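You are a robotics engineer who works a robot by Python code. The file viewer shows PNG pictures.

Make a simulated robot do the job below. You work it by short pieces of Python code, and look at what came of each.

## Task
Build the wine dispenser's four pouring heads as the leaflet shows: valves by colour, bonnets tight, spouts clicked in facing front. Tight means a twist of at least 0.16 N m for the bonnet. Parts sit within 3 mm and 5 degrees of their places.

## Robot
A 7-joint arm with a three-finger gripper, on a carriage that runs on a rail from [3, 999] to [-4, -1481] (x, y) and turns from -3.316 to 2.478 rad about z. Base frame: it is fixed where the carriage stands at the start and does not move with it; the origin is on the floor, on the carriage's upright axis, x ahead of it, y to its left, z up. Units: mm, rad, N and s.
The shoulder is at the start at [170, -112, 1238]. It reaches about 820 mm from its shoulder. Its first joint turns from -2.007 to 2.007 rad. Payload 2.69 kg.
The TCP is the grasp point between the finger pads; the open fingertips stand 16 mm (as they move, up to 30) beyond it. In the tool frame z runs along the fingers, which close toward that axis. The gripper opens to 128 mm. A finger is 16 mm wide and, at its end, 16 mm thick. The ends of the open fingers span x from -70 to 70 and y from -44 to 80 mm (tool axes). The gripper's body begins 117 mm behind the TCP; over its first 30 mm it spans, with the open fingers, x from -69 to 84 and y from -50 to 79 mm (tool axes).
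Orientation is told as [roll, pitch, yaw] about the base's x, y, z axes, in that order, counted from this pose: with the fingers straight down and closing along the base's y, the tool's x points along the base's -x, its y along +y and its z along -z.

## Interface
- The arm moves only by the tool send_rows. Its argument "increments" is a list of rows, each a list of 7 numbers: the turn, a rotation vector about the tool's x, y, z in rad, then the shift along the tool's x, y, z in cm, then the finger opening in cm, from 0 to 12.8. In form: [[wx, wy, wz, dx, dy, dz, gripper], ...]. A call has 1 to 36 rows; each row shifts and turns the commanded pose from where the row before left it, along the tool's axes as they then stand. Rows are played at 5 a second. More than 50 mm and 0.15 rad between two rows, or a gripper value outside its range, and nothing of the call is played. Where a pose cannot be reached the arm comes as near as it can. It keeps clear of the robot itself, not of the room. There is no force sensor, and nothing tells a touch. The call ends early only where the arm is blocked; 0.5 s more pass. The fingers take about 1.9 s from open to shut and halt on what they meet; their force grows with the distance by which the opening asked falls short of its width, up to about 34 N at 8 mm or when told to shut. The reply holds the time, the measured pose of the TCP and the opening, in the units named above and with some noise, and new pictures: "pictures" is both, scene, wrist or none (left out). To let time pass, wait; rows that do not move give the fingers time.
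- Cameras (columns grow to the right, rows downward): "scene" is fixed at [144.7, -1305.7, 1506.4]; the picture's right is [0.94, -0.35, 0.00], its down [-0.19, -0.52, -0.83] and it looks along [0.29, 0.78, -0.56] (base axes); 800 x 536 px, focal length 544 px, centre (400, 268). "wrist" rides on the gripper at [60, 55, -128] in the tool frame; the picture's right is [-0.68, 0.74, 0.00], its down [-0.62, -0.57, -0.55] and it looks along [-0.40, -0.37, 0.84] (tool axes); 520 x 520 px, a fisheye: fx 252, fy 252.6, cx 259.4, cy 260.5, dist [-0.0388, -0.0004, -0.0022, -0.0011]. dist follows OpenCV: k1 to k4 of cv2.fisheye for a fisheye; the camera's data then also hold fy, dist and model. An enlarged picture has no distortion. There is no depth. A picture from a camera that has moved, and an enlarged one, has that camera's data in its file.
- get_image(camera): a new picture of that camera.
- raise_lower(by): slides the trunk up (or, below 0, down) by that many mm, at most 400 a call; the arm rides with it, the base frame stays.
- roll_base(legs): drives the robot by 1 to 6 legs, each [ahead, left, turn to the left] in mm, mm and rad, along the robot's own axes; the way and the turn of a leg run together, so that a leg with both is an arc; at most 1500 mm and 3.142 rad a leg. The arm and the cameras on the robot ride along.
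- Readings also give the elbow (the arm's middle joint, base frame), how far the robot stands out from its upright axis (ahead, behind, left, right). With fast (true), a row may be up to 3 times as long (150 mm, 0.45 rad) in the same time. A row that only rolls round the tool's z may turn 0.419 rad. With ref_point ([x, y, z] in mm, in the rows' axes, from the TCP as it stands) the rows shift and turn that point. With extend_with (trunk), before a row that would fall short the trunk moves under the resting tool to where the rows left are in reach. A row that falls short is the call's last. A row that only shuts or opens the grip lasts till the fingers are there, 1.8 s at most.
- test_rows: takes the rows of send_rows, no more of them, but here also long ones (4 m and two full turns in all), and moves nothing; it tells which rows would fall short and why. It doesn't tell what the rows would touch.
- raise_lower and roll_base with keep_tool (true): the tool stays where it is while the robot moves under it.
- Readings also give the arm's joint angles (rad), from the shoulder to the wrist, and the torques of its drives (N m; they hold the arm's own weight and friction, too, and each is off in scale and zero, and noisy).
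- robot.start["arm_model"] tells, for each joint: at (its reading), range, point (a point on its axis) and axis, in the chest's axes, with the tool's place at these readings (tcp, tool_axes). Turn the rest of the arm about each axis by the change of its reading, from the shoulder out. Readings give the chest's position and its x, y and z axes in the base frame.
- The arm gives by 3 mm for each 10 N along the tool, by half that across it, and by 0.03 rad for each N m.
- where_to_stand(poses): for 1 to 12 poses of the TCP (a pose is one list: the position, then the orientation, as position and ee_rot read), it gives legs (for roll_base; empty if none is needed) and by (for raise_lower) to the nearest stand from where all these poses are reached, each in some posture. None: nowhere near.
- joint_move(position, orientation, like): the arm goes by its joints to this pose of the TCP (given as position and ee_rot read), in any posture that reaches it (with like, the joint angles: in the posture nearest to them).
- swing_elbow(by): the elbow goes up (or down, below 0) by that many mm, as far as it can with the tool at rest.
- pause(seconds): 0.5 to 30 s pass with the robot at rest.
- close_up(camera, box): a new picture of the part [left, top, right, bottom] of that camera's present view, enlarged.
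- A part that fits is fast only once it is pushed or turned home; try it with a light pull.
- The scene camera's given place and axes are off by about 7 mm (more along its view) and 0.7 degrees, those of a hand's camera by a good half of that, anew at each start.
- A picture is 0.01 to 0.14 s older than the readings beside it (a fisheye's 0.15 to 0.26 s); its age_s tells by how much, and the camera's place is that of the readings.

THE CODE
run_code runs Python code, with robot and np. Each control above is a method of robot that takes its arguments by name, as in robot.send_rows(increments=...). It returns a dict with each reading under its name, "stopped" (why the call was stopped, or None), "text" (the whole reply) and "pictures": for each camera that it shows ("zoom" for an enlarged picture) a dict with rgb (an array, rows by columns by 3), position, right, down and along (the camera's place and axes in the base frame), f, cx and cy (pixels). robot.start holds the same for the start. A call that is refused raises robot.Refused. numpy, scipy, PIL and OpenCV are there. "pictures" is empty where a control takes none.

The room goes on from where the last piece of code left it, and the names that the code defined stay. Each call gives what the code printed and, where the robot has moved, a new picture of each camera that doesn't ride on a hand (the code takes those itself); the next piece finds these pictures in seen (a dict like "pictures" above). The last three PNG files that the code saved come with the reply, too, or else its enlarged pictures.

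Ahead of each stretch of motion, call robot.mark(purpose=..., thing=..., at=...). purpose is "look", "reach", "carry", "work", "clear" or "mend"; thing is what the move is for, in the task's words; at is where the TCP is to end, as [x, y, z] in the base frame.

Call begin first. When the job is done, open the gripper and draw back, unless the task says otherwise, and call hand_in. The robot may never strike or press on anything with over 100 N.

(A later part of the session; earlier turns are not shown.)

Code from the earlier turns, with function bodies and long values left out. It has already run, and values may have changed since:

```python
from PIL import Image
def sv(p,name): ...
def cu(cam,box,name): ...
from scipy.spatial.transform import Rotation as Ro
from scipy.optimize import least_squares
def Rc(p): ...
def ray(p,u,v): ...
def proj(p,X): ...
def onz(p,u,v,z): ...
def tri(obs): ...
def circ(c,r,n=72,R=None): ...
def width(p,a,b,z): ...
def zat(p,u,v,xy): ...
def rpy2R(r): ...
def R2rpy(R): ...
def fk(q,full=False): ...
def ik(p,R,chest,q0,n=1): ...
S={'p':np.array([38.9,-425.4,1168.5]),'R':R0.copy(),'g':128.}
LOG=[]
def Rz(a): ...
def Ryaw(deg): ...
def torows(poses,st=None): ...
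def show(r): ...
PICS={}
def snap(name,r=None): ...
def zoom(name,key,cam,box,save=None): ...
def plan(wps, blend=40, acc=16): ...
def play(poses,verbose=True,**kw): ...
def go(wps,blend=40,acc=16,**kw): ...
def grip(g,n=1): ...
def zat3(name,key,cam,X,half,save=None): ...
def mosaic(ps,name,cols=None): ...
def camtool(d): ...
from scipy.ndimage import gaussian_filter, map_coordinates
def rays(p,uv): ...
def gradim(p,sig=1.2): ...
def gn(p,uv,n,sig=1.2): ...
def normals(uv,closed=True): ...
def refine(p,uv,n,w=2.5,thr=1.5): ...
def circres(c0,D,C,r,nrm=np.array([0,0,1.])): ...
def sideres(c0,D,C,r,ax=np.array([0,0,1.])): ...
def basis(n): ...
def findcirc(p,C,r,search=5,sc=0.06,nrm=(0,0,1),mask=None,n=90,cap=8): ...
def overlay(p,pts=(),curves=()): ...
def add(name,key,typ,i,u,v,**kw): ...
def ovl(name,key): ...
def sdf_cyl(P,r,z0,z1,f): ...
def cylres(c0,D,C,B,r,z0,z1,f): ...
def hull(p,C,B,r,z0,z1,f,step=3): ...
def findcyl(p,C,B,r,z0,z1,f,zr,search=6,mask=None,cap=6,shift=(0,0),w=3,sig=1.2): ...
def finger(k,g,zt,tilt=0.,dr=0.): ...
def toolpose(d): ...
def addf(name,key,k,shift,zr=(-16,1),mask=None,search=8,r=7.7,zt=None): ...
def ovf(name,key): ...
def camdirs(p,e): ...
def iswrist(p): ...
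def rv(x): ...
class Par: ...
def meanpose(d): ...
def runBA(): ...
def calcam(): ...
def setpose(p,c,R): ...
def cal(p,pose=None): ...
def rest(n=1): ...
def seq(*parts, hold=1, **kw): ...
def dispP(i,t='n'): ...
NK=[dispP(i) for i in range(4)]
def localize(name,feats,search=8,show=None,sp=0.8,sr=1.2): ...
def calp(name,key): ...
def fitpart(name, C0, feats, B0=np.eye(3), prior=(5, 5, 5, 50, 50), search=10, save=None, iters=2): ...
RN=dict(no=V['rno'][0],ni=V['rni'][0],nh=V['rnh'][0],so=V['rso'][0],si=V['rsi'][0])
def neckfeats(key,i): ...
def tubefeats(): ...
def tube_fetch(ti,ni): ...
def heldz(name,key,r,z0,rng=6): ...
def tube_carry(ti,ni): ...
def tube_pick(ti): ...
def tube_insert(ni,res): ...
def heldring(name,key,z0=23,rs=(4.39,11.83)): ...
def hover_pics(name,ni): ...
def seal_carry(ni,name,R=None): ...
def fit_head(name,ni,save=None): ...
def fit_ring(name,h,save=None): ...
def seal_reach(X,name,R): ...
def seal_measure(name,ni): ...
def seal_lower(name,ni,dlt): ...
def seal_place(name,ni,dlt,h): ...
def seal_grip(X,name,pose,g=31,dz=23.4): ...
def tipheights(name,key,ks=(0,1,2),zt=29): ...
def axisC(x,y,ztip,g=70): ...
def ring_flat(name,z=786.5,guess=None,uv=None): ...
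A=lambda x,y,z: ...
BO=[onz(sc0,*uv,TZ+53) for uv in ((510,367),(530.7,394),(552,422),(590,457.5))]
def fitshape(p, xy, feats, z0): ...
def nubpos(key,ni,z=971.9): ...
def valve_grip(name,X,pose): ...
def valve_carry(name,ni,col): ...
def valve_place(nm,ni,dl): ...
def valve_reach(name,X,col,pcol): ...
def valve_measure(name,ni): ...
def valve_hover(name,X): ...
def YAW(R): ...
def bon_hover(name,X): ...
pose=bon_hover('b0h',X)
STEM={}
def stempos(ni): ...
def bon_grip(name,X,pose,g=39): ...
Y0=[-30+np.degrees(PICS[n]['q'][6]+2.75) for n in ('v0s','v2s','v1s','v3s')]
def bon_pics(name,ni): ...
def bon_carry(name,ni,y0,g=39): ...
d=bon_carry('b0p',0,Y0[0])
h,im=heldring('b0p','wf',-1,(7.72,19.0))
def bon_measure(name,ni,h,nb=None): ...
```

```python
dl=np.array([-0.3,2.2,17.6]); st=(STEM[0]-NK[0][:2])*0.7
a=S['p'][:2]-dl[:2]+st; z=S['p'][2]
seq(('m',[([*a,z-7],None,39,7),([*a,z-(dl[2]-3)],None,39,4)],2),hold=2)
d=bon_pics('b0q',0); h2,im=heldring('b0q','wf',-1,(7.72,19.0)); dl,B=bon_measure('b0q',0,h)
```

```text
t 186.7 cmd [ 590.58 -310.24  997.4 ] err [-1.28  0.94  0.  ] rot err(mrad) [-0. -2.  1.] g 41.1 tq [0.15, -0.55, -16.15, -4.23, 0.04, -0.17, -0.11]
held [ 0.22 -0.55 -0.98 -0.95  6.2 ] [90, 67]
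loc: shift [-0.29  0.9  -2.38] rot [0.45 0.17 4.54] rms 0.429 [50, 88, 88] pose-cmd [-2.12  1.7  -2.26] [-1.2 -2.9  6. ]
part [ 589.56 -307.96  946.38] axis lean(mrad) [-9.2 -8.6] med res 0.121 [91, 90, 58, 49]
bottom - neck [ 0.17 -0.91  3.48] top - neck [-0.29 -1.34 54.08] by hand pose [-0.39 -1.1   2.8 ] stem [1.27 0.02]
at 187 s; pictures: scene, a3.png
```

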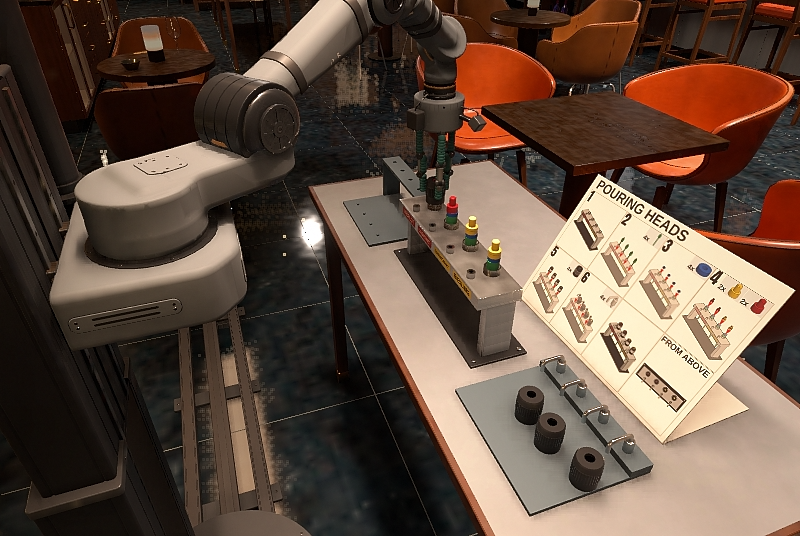

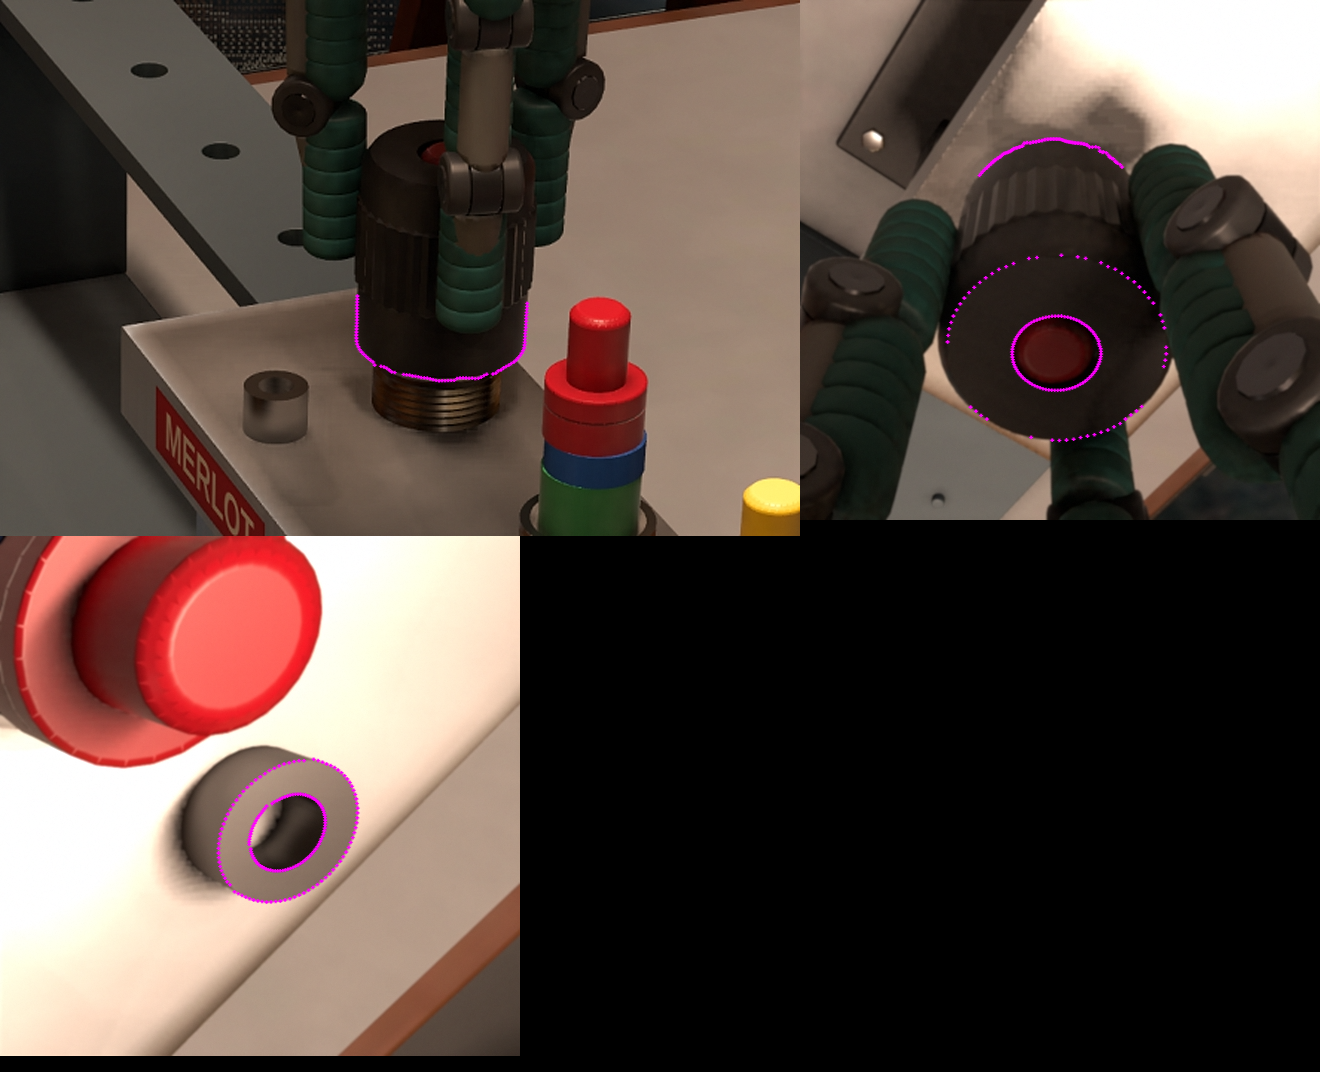

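```python
def bon_z(name,ni,zg):
    # scene-only: height and sideways place of the bonnet's lower rim, assuming it is on the neck's axis in depth
    p=calp(name,'sc'); N=NK[ni]; rt=np.cross(np.r_[(N-p['position'])[:2],0],[0,0,1]); rt/=np.linalg.norm(rt)
    C=np.r_[N[:2],zg]; e,_=findcyl(p,C,np.eye(3),21.03,0,50,.3,(-1,11),search=10); D=rays(p,e)
    s=least_squares(lambda x:cylres(p['position'],D,C+rt*x[0]+[0,0,x[1]],np.eye(3),21.03,0,50,.3),[0,0.],loss='cauchy',f_scale=.15)
    print('bonnet rim z %.2f side %.2f'%(zg+s.x[1],s.x[0]),len(e)); return zg+s.x[1],s.x[0],overlay(p,[e])
bon_z('b0q',0,946)
a=S['p'][:2]+[-0.7,0.3]; z=S['p'][2]
seq(('m',[([*a,z-1.5],None,39,3),([*a,z-7],None,39,2.5)],.5),hold=2)
d=bon_pics('b0r',0); h2,im=heldring('b0r','wf',-1,(7.72,19.0)); zz,sd,im2=bon_z('b0r',0,940); mosaic([im,im2],'a1.png')
```

```text
bonnet rim z 945.95 side 0.57 93
t 187.8 cmd [ 589.88 -309.94  990.4 ] err [-0.38  1.84  0.  ] rot err(mrad) [ 1. -4.  3.] g 41.1 tq [0.68, -0.35, -14.78, -3.26, -0.01, -0.05, -0.06]
held [ 0.42 -0.36 -1.41  6.4  14.04] [37, 64]
bonnet rim z 939.95 side -0.04 90
at 188 s; pictures: scene, a1.png
```

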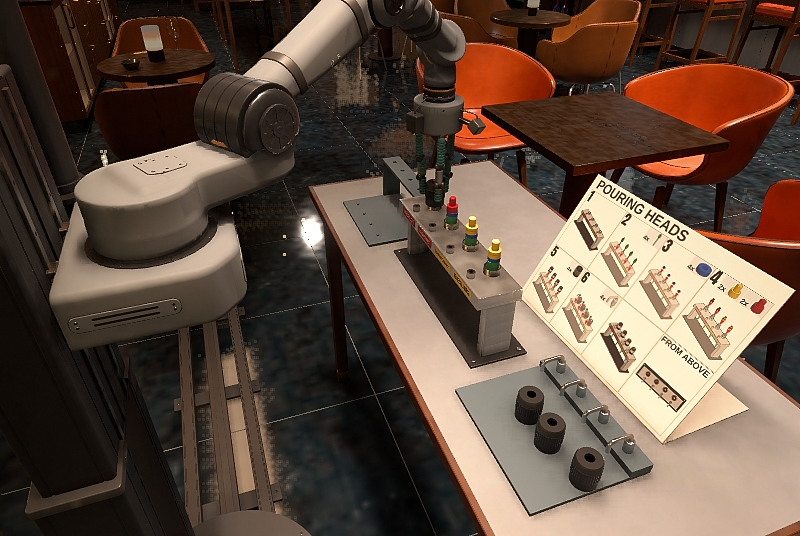

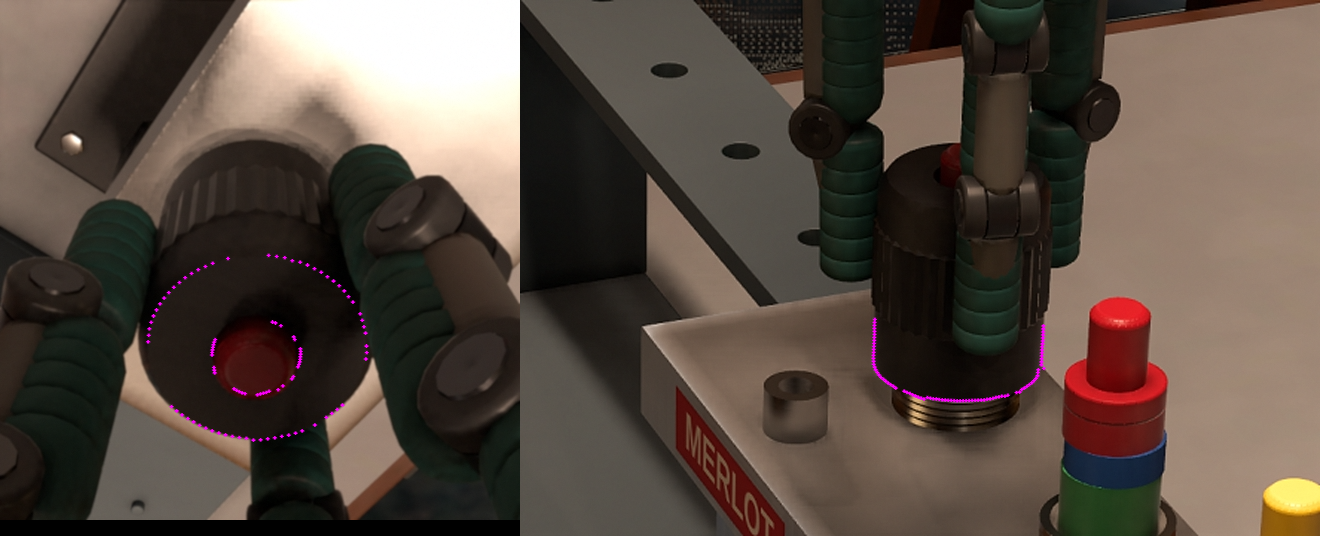

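```python
def twist(ang,dz,step=0.38,ramp=True):
    # clockwise from above for ang>0
    n=max(1,int(np.ceil(abs(ang)/step)))
    wts=np.ones(n)
    if ramp and n>=3: wts=np.r_[.5,np.ones(n-1),.5]
    f=np.cumsum(wts)/wts.sum()
    return [(S['p']+[0,0,dz*x],Rz(-ang*x)@S['R'],S['g']) for x in f]
robot.mark(purpose='work',thing='bonnet',at=(S['p']-[0,0,4]).tolist())
def bon_turn(name,ni,ang,dz,zg,step=0.38):
    r=seq(('p',twist(ang,dz,step)),hold=1); d=snap(name); zat3(name,'sc','scene',NK[ni]+[0,0,32],30); zoom(name,'wf','wrist',[195,165,335,305])
    print('  j7',r['joint angles'][6],'tq7',r['joint torques'][6]); zz,sd,im2=bon_z(name,ni,zg); mosaic([d['wf'],im2],'a1.png'); return zz
zz=bon_turn('b0t1',0,1.6,-0.8,939.5)
```

```text
t 189.4 cmd [ 589.88 -309.94  989.6 ] err [-1.58  1.34  0.2 ] rot err(mrad) [ 3. -8. -4.] g 41.7 tq [1.67, 1.41, -13.77, -3.0, -0.45, -0.13, -0.06]
  j7 -1.096 tq7 -0.06
bonnet rim z 939.18 side 0.12 86
at 189 s; pictures: scene, a1.png
```

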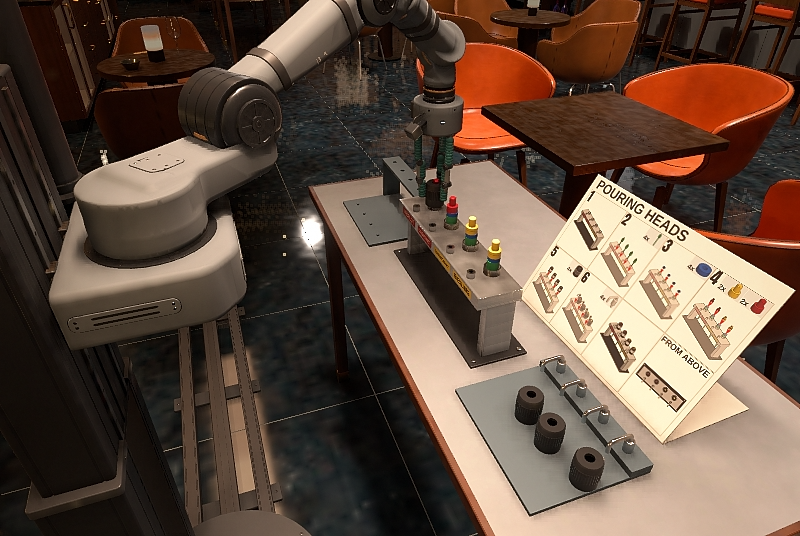

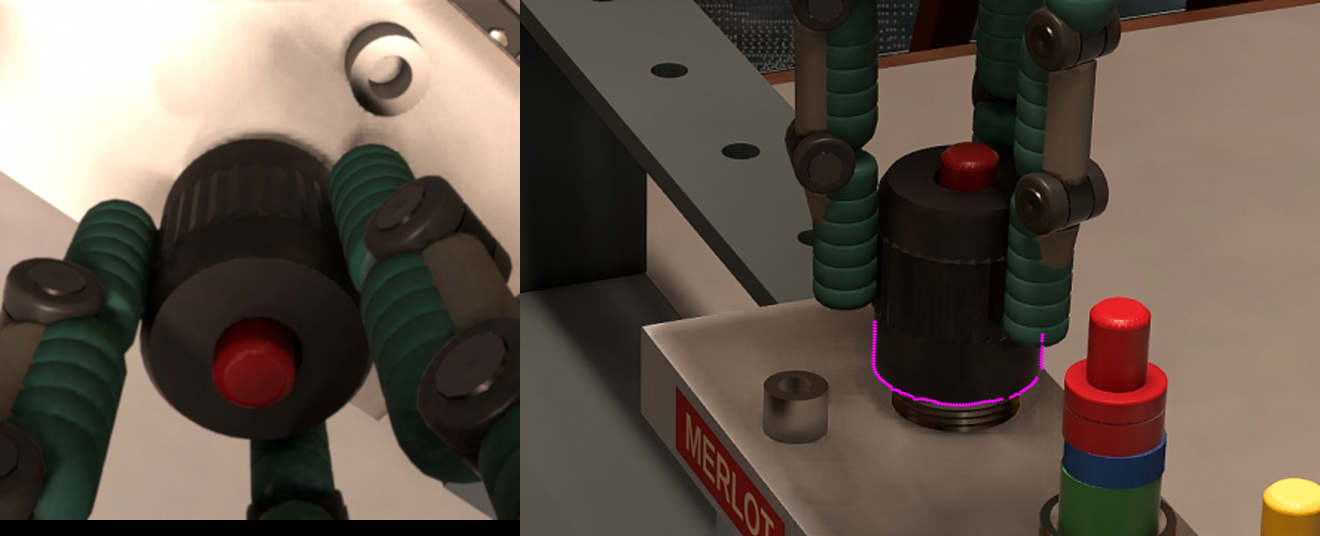

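```python
zz=bon_turn('b0t2',0,3.85,-1.8,937.5)
```

```text
t 192.1 cmd [ 589.88 -309.94  987.8 ] err [-1.68  2.54  1.  ] rot err(mrad) [ 3. -1. -3.] g 41.7 tq [1.79, 1.64, -15.2, -3.57, -0.79, -0.37, -0.04]
  j7 2.562 tq7 -0.04
bonnet rim z 938.16 side 0.01 86
at 192 s; pictures: scene, a1.png
```

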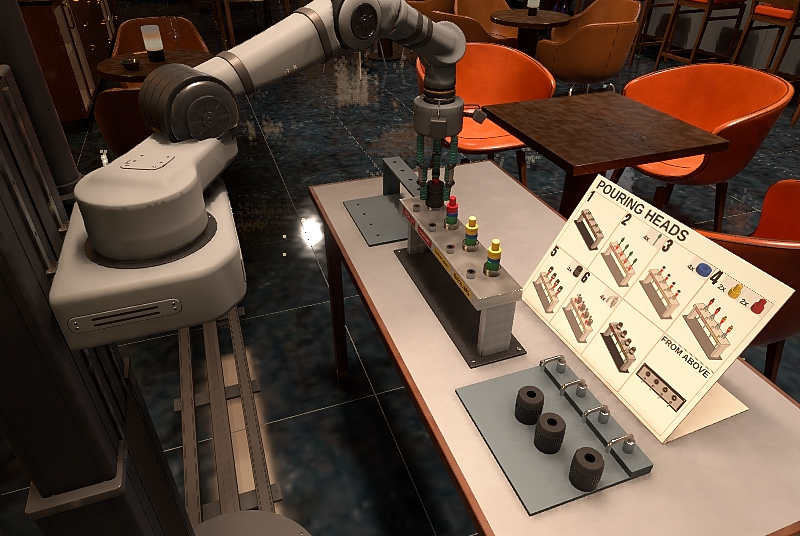

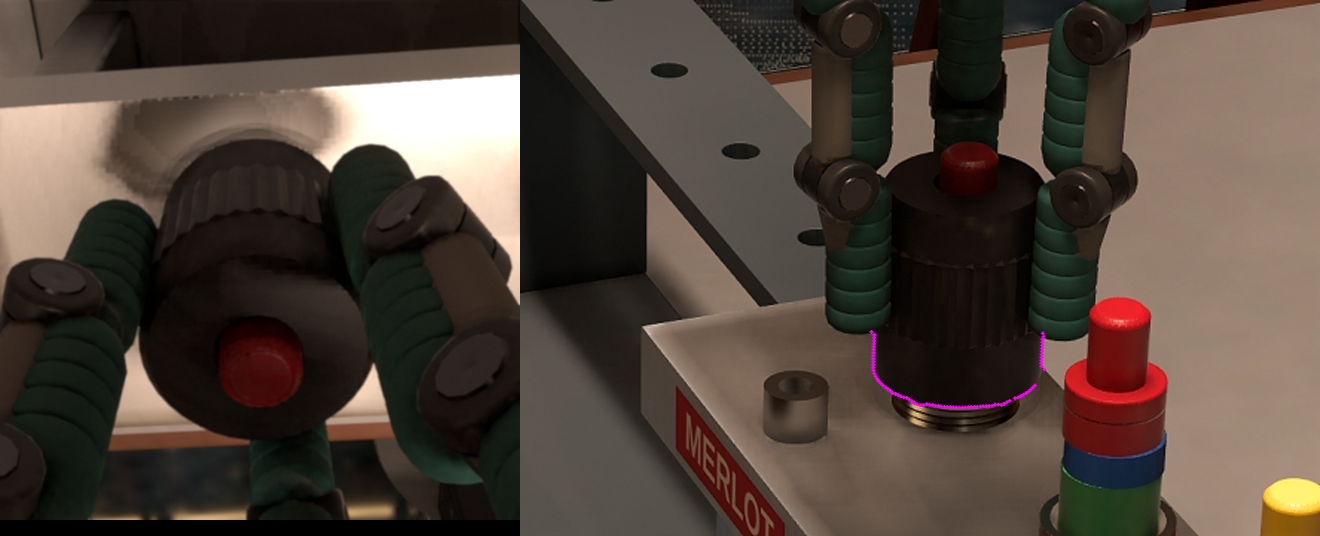

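```python
def bon_top(name,ni,zg):
    p=calp(name,'sc'); N=NK[ni]; C=np.r_[N[:2],zg+50.6]
    e,_=findcirc(p,C,19.0,search=7,sc=0.01); D=rays(p,e)
    e2,_=findcyl(p,np.r_[N[:2],zg],np.eye(3),21.03,0,50,.3,(-1,11),search=8); D2=rays(p,e2)
    rt=np.cross(np.r_[(N-p['position'])[:2],0],[0,0,1]); rt/=np.linalg.norm(rt)
    s=least_squares(lambda x:np.r_[circres(p['position'],D,C+rt*x[0]+[0,0,x[1]],19.0),cylres(p['position'],D2,np.r_[N[:2],zg]+rt*x[0]+[0,0,x[1]],np.eye(3),21.03,0,50,.3)],[0,0.],loss='cauchy',f_scale=.1)
    print('  rim z %.2f side %.2f'%(zg+s.x[1],s.x[0]),len(e),len(e2)); return zg+s.x[1],overlay(p,[e,e2])
for n,zg in (('b0r',940),('b0t1',939.3),('b0t2',938.2)): bon_top(n,0,zg)
def rewind(ang,shift=(0,0,0),g=39):
    t=twist(-ang,0,0.41); t=[(p+np.array(shift)*(i+1)/len(t),R,52) for i,(p,R,_) in enumerate(t)]
    return [('g',52),('p',t),('w',1),('g',g)]
def bon_cycle(name,ni,back,ang,zg,shift=(0,0,0),g=39):
    r=seq(*rewind(back,shift,g),hold=0); print('  j7',r['joint angles'][6],'g',r['gripper_width'])
    return bon_turn(name,ni,ang,-2*ang/(2*np.pi),zg)
def bon_turn(name,ni,ang,dz,zg,step=0.40):
    r=seq(('p',twist(ang,dz,step)),hold=1); d=snap(name); zat3(name,'sc','scene',NK[ni]+[0,0,32],30); zoom(name,'wf','wrist',[195,165,335,305])
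    print('  q',r['joint angles'],'tq7',r['joint torques'][6]); zz,im2=bon_top(name,ni,zg); mosaic([d['wf'],im2],'a1.png'); return zz
zz=bon_cycle('b0t3',0,5.5,5.5,936.4,shift=(0,0.4,0))
```

```text
rim z 939.83 side -0.01 52 90
  rim z 939.25 side 0.06 54 86
  rim z 938.09 side 0.02 62 86
t 197.1 cmd [ 589.88 -309.54  987.8 ] err [-1.78  0.24 -0.  ] rot err(mrad) [ 2. -6.  6.] g 43.0 tq [0.27, -0.27, -15.71, -4.63, -0.03, -0.02, -0.13]
  j7 -2.676 g 43.0
t 200.7 cmd [ 589.88 -309.54  986.05] err [-0.78  1.74 -0.65] rot err(mrad) [-0. -5. -4.] g 42.0 tq [1.61, 1.15, -16.21, -3.95, -0.64, 0.2, -0.01]
  q [-1.119, 0.719, 1.157, 0.895, -0.356, 1.278, 2.56] tq7 -0.01
  rim z 936.32 side 0.02 65 86
at 201 s; pictures: scene, a1.png
```

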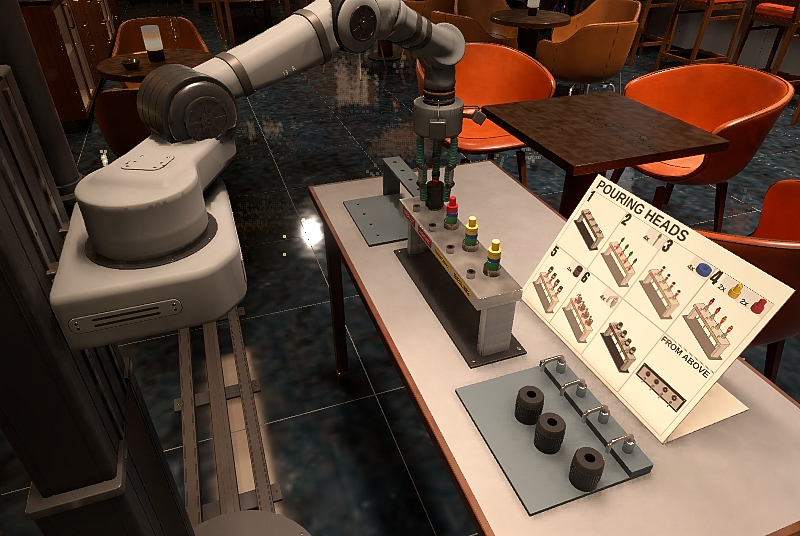

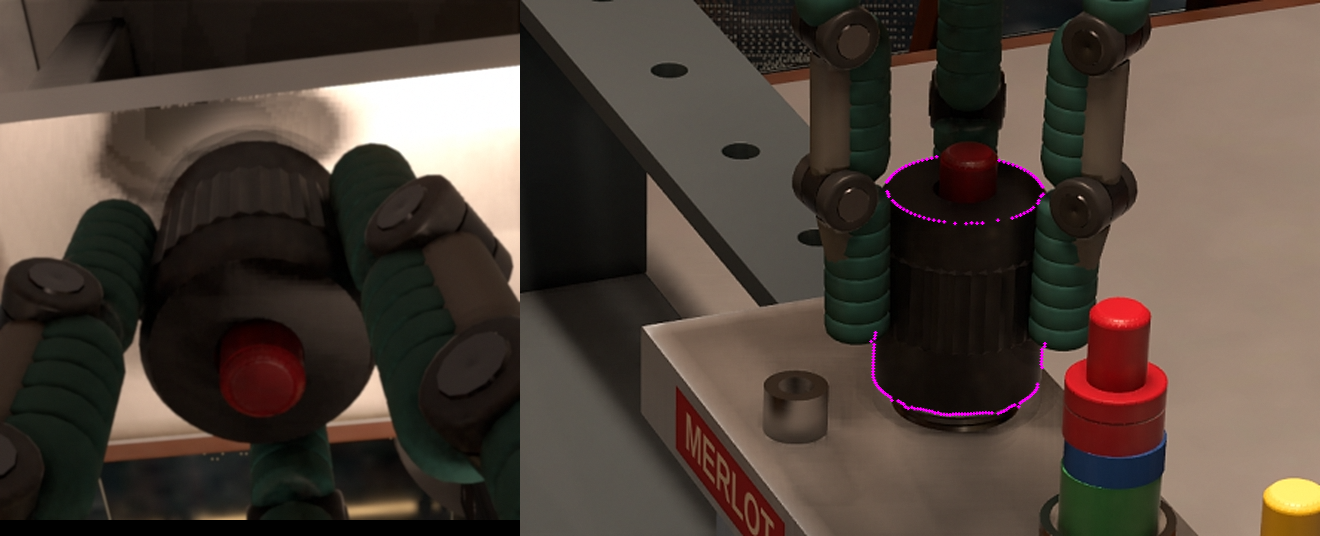

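```python
zz=bon_cycle('b0t4',0,5.5,5.5,934.6)
```

```text
t 205.3 cmd [ 589.88 -309.54  986.05] err [-1.18  1.34 -2.05] rot err(mrad) [-1. -6.  5.] g 41.6 tq [0.46, -0.16, -15.7, -4.0, -0.04, -0.04, -0.05]
  j7 -2.67 g 41.6
t 208.7 cmd [ 589.88 -309.54  984.3 ] err [-0.18  2.34 -1.2 ] rot err(mrad) [ 1. -4.  1.] g 41.6 tq [2.75, 1.06, -16.84, -4.82, -0.87, -0.23, -0.04]
  q [-1.121, 0.723, 1.161, 0.895, -0.354, 1.271, 2.557] tq7 -0.04
  rim z 934.54 side 0.01 72 72
at 209 s; pictures: scene, a1.png
```

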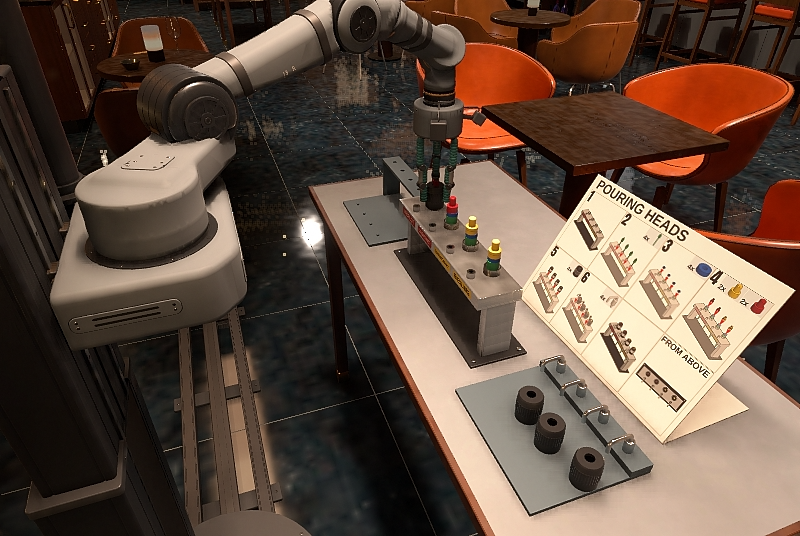

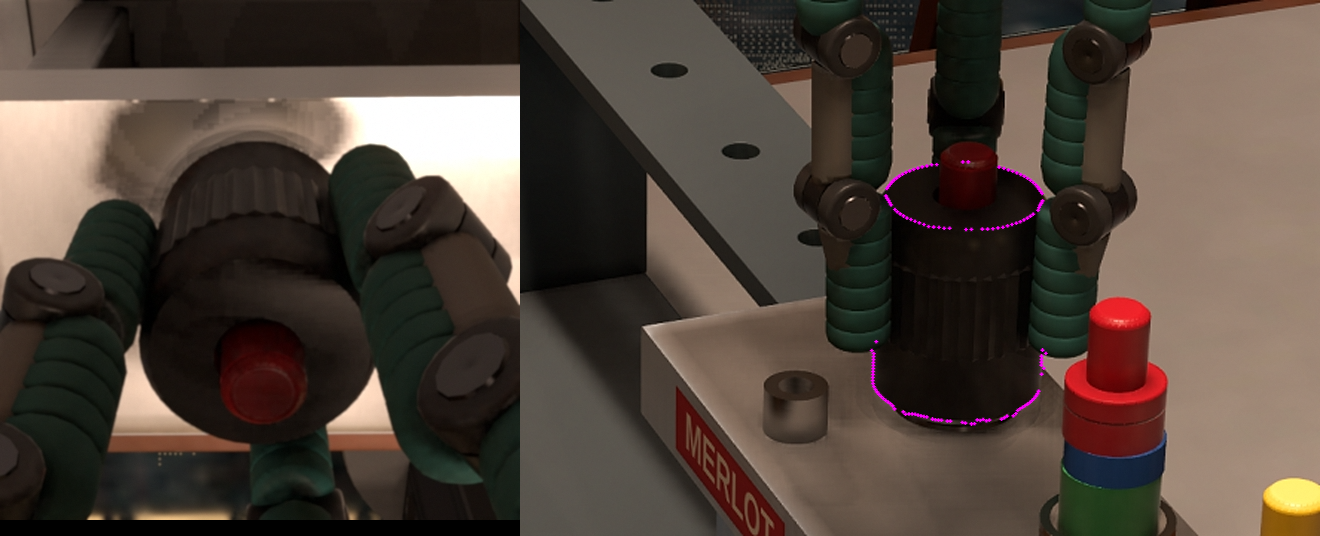

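```python
def bon_steps(total,chunk,lim=0.12):
    done=0
    while done<total-1e-6:
        a=min(chunk,total-done); r=seq(('p',twist(a,-2*a/(2*np.pi),0.36,ramp=False)),hold=0,verbose=False); done+=a
        e=Ro.from_matrix(rpy2R(r['ee_rot'])@S['R'].T).as_rotvec()[2]
        print('  turned %.2f j7 %.2f tq7 %.2f yaw lag %.0f g %.1f'%(done,r['joint angles'][6],r['joint torques'][6],e*1000,r['gripper_width']))
        if r['joint torques'][6]>lim: break
    return done,r
def bon_look(name,ni,zg):
    d=snap(name); zat3(name,'sc','scene',NK[ni]+[0,0,32],30); zoom(name,'wf','wrist',[195,165,335,305])
    zz,im2=bon_top(name,ni,zg); mosaic([d['wf'],im2],'a1.png'); return zz
r=seq(*rewind(5.5,(0,0.3,0)),hold=0)
done,r=bon_steps(5.6,1.4); zz=bon_look('b0t5',0,934.5-done/np.pi)
```

```text
t 213.4 cmd [ 589.88 -309.24  984.3 ] err [-0.38  1.04 -0.3 ] rot err(mrad) [ 1. -3.  3.] g 41.6 tq [1.37, 0.58, -15.47, -3.81, -0.41, -0.04, -0.1]
  turned 1.40 j7 -1.32 tq7 -0.03 yaw lag -4 g 42.1
  turned 2.80 j7 0.01 tq7 0.16 yaw lag 9 g 42.4
  rim z 933.79 side -0.01 44 87
at 216 s; pictures: scene, a1.png
```

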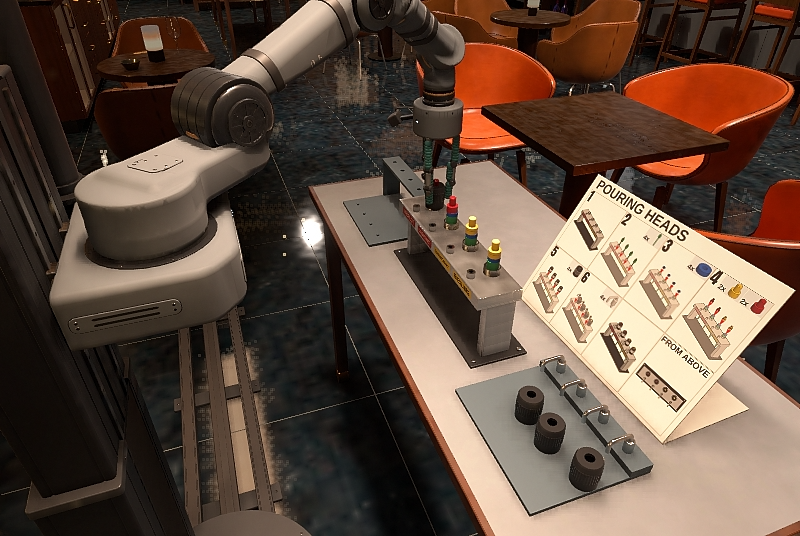

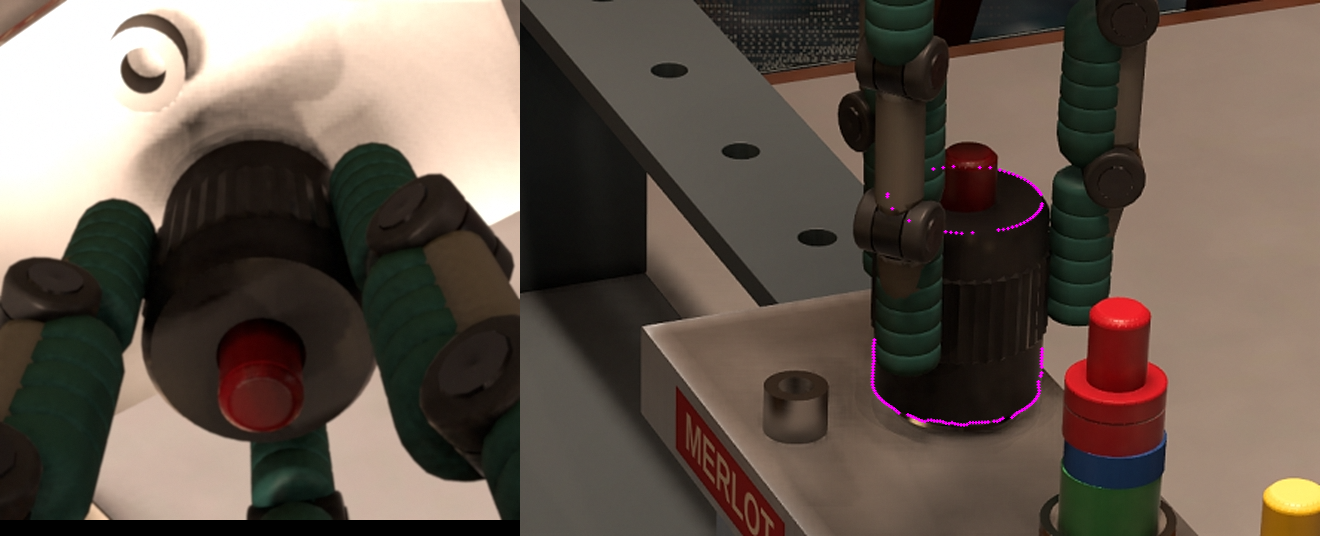

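```python
idle=[l['r']['joint torques'][6] for l in LOG[:60]]; print('idle tq7',np.mean(idle),np.std(idle))
r=seq(('p',twist(0.25,0,0.13,ramp=False)),hold=0); print(r['joint torques'][6])
zz=bon_look('b0t6',0,933.7)
mosaic([PICS['b0t5']['wf'],PICS['b0t6']['wf']],'a2.png')
def knurl(name):
    p=cal(PICS[name]['wf']); a=np.radians(np.arange(5,85,0.25)); im=np.asarray(p['rgb'],float).mean(2); o=0
    for z in np.arange(18,32,1.):
        uv=proj(p,np.stack([21.6*np.cos(a),21.6*np.sin(a),0*a+z],1)); o=o+map_coordinates(im,[uv[:,1]-.5,uv[:,0]-.5],order=1)
    o=o/14; o=o-gaussian_filter(o,24); return a,o
for n in ('b0t4','b0t5','b0t6'):
    a,o=knurl(n); F={k:(o*np.hanning(len(o))*np.exp(-1j*k*a)).sum() for k in range(20,60,2)}; k=max(F,key=lambda k:abs(F[k])); print(n,k,round(abs(F[k])),round(np.angle(F[k]),2))
```

```text
idle tq7 -0.08366666666666664 0.03076614300746123
t 216.8 cmd [ 589.88 -309.24  983.41] err [-0.08  1.44 -1.31] rot err(mrad) [ 5. -5.  4.] g 41.7 tq [1.45, 1.46, -15.84, -3.67, -0.58, 0.09, 0.03]
0.03
  rim z 933.79 side -0.05 52 84
b0t4 36 267 -1.05
b0t5 32 267 -0.88
b0t6 34 189 -1.94
at 217 s; pictures: scene, a1.png, a2.png
```

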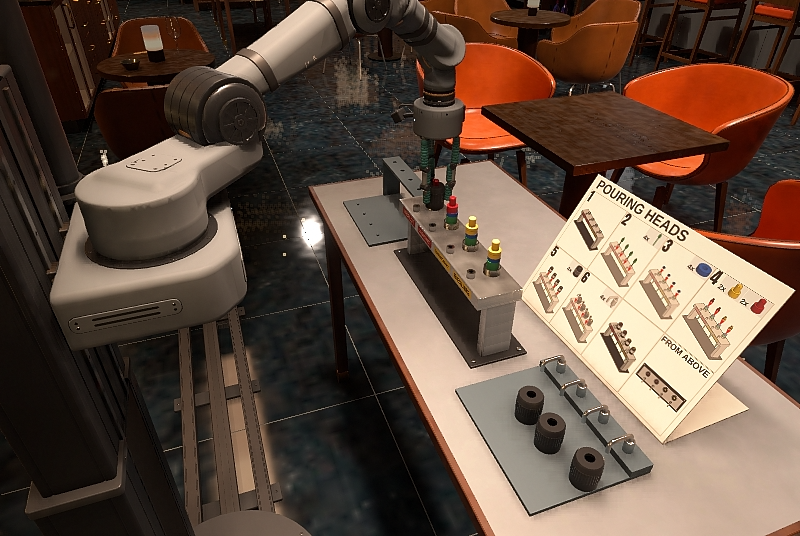

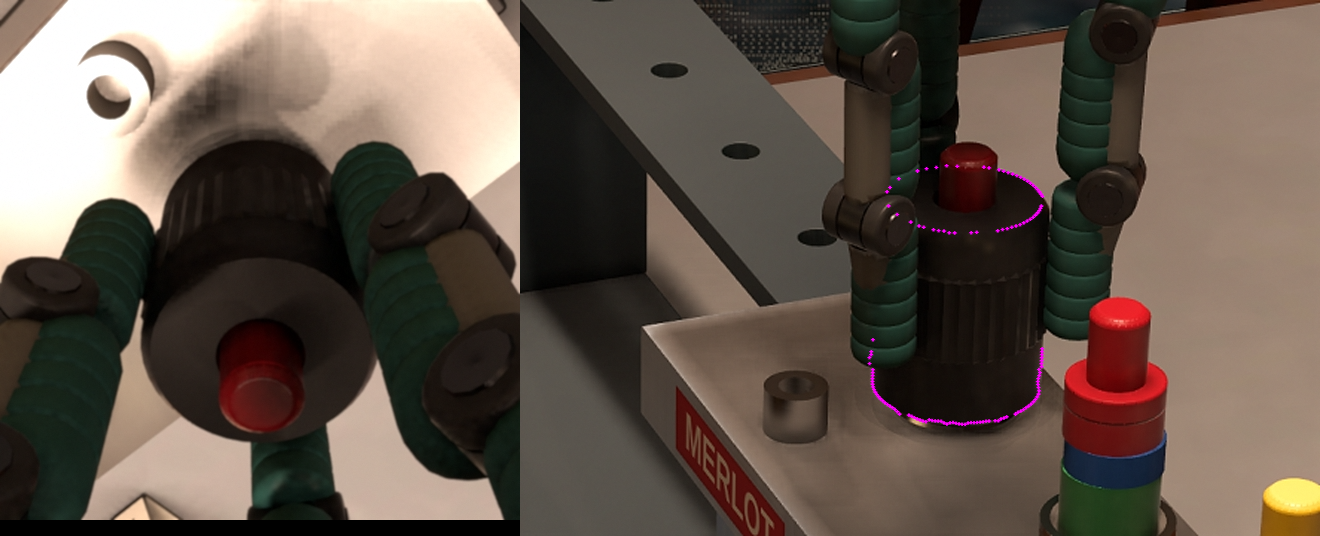

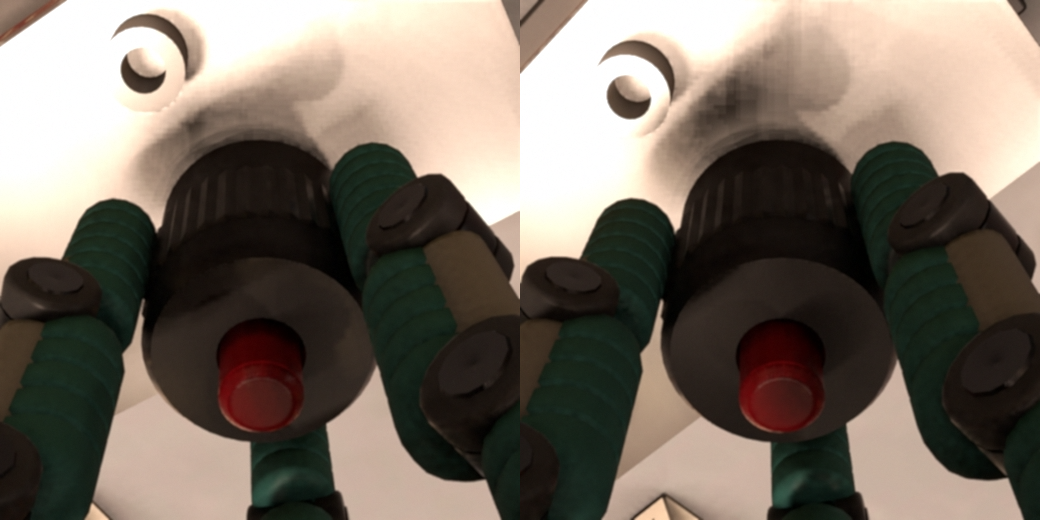

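```python
def band(name,ni,zr):
    p=calp(name,'sc'); N=NK[ni]; a0=np.arctan2(*(p['position']-N)[1::-1]); a=a0+np.radians(np.arange(-80,80,0.25)); im=np.asarray(p['rgb'],float).mean(2); rows=[]
    for z in np.arange(8,44,.25):
        uv=proj(p,np.stack([N[0]+21.5*np.cos(a),N[1]+21.5*np.sin(a),0*a+zr+z],1)); rows.append(map_coordinates(im,[uv[:,1]-.5,uv[:,0]-.5],order=3))
    return np.clip(np.array(rows[::-1])*4,0,255)
r=seq(('g',35),hold=0)
r=seq(('p',twist(0.3,0,0.1,ramp=False)),hold=0)
zz=bon_look('b0t7',0,933.7)
Image.fromarray(np.vstack([band(n,0,933.8) for n in('b0t5','b0t6','b0t7')]).astype(np.uint8)).resize((1280,864)).save('a2.png')
```

```text
t 217.5 cmd [ 589.88 -309.24  983.41] err [-0.08  1.64 -1.31] rot err(mrad) [ 2. -4.  2.] g 41.7 tq [2.07, 1.02, -15.19, -3.79, -0.55, 0.3, 0.1]
t 218.5 cmd [ 589.88 -309.24  983.41] err [ 0.12  1.94 -1.41] rot err(mrad) [-4. -1. 30.] g 42.2 tq [3.13, 2.25, -16.02, -4.23, -0.29, 0.06, 0.7]
  rim z 933.77 side -0.06 67 81
at 218 s; pictures: scene, a1.png, a2.png
```

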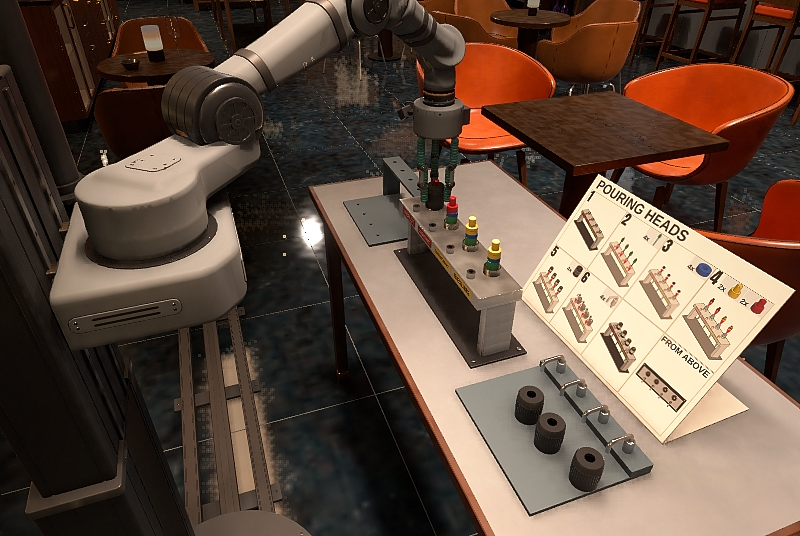

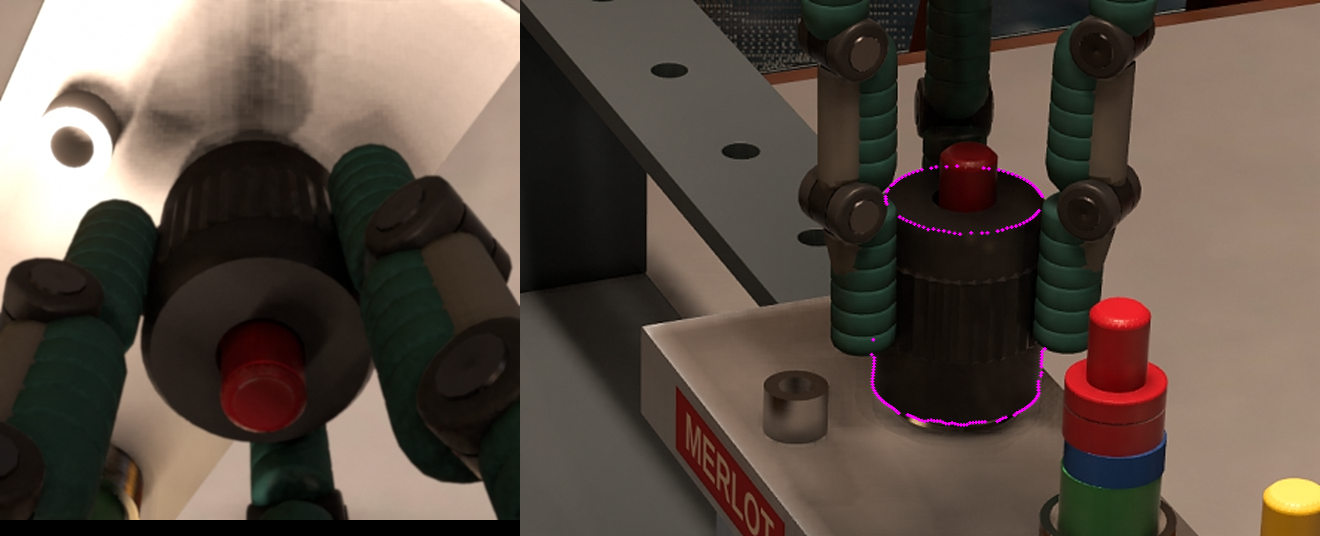

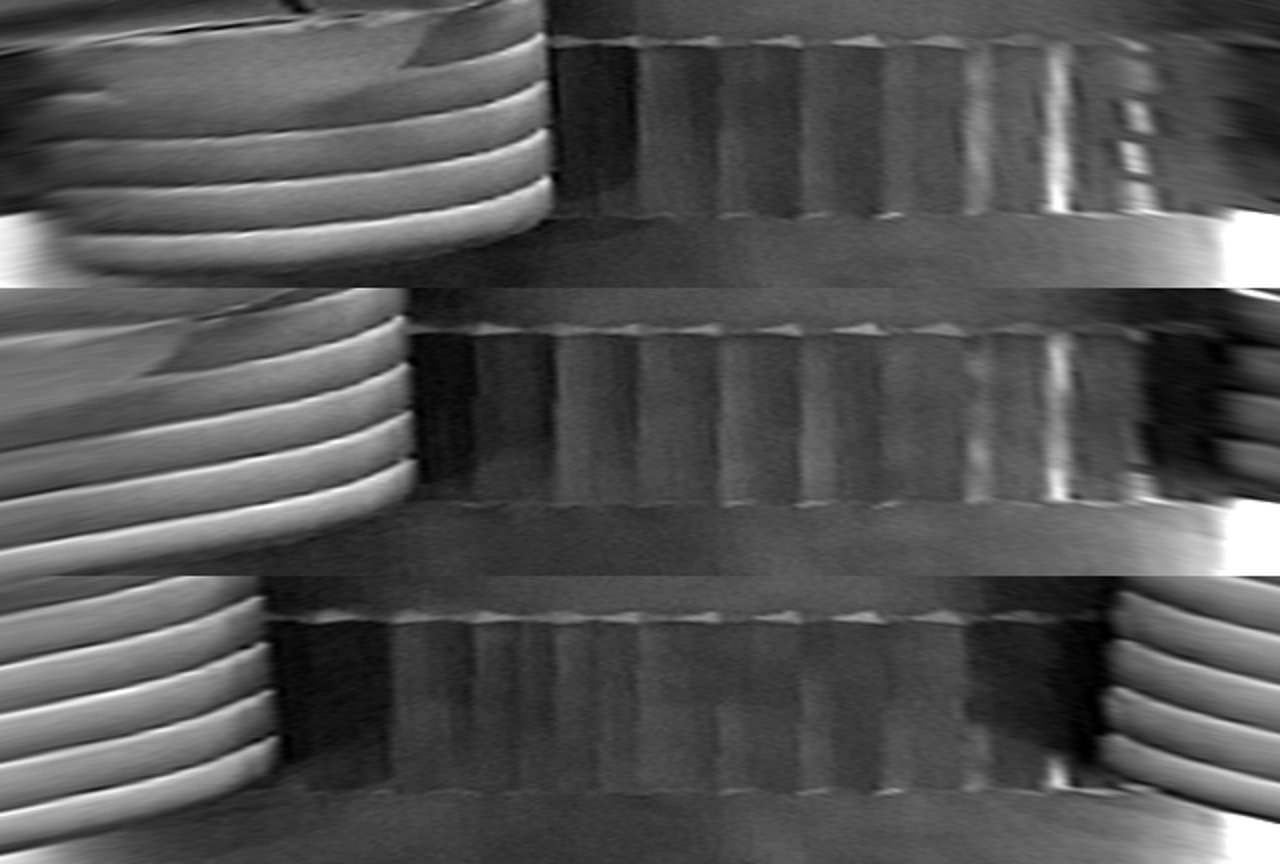

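```python
def bon_reach(name,X):
    p=S['p'].copy(); y=YAW(S['R'])
    robot.mark(purpose='clear',thing='bonnet',at=[p[0],p[1],1045])
    seq(('g',54),hold=0,verbose=False)
    robot.mark(purpose='reach',thing='bonnet',at=[X[0],X[1],837])
    r=seq(('m',[([p[0],p[1],1056],None,54),([X[0]+5,min(-700,X[1]+40),1045],Ryaw(y+(90-y)*.7),55),([X[0]-.5,X[1]-1,930],Ryaw(87),56),([X[0]-.5,X[1]-1,885],Ryaw(90),56)],[14,55,25]),hold=2); print(r['joint angles'])
    return bon_hover(name,X)
print(YAW(S['R']))
pose=bon_reach('b1h',BO[1]); h=bon_grip('b1g',BO[1],pose)
assert abs(h[2])<3
stempos(1)
d=bon_carry('b1p',1,Y0[1]); h,im=heldring('b1p','wf',-1,(7.72,19.0)); dl,B=bon_measure('b1p',1,h)
```

```text
-20.832675277906848
t 224.1 cmd [ 555.78 -793.84  885.  ] err [ 1.12 -1.16  0.  ] rot err(mrad) [-1. -5.  2.] g 55.2 tq [-0.26, -0.13, -13.78, -2.12, 0.12, -0.18, -0.07]
[-0.134, 0.599, 1.056, 1.73, -0.099, 0.408, -2.147]
loc: shift [ 0.2  -0.13 -1.66] rot [-0.03  0.1  -0.  ] rms 0.076 [90, 74] pose-cmd [ 0.36 -0.54 -1.88] [-0.8 -4.4  2.3]
t 226.3 cmd [ 555.85 -792.28  837.  ] err [-0.55  0.88  0.8 ] rot err(mrad) [2. 0. 1.] g 42.7 tq [0.44, -0.87, -14.08, -2.03, 0.05, -0.06, -0.09]
held [ 0.01 -0.09 -0.54  3.44  7.13] [90, 72]
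stem 1 [0.65 1.52] 65 0.03556215097942439
t 230.4 cmd [ 589.21 -398.21 1012.  ] err [-0.71  0.41  0.7 ] rot err(mrad) [ 2. -3.  2.] g 42.7 tq [0.01, -0.47, -14.59, -3.85, 0.04, -0.06, -0.08]
t 230.4 pos [588.5, -397.8, 1012.7] rot [-0.003, 0.002, 2.832] g 42.7 stop None
  q [-0.471, 0.051, 0.822, 1.518, -0.244, 0.93, -2.658] tq [0.01, -0.47, -14.59, -3.85, 0.04, -0.06, -0.08] chest [-1.1, -643.9, 1259.1]
held [ 0.07  0.04 -0.63  5.25 10.1 ] [90, 65]
loc: shift [ 0.11  0.38 -2.19] rot [-0.26  0.11 -4.41] rms 0.076 [58, 88, 87] pose-cmd [-0.72  0.92 -2.11] [ 2.5 -3.2 -2.1]
part [ 587.8  -399.07  961.81] axis lean(mrad) [23.4 16.7] med res 0.165 [99, 90, 55, 31]
bottom - neck [-1.41 -1.86 18.91] top - neck [-0.23 -1.02 69.49] by hand pose [-0.51 -0.01 17.02] stem [0.65 1.52]
at 230 s; pictures: scene, a1.png, a3.png
```

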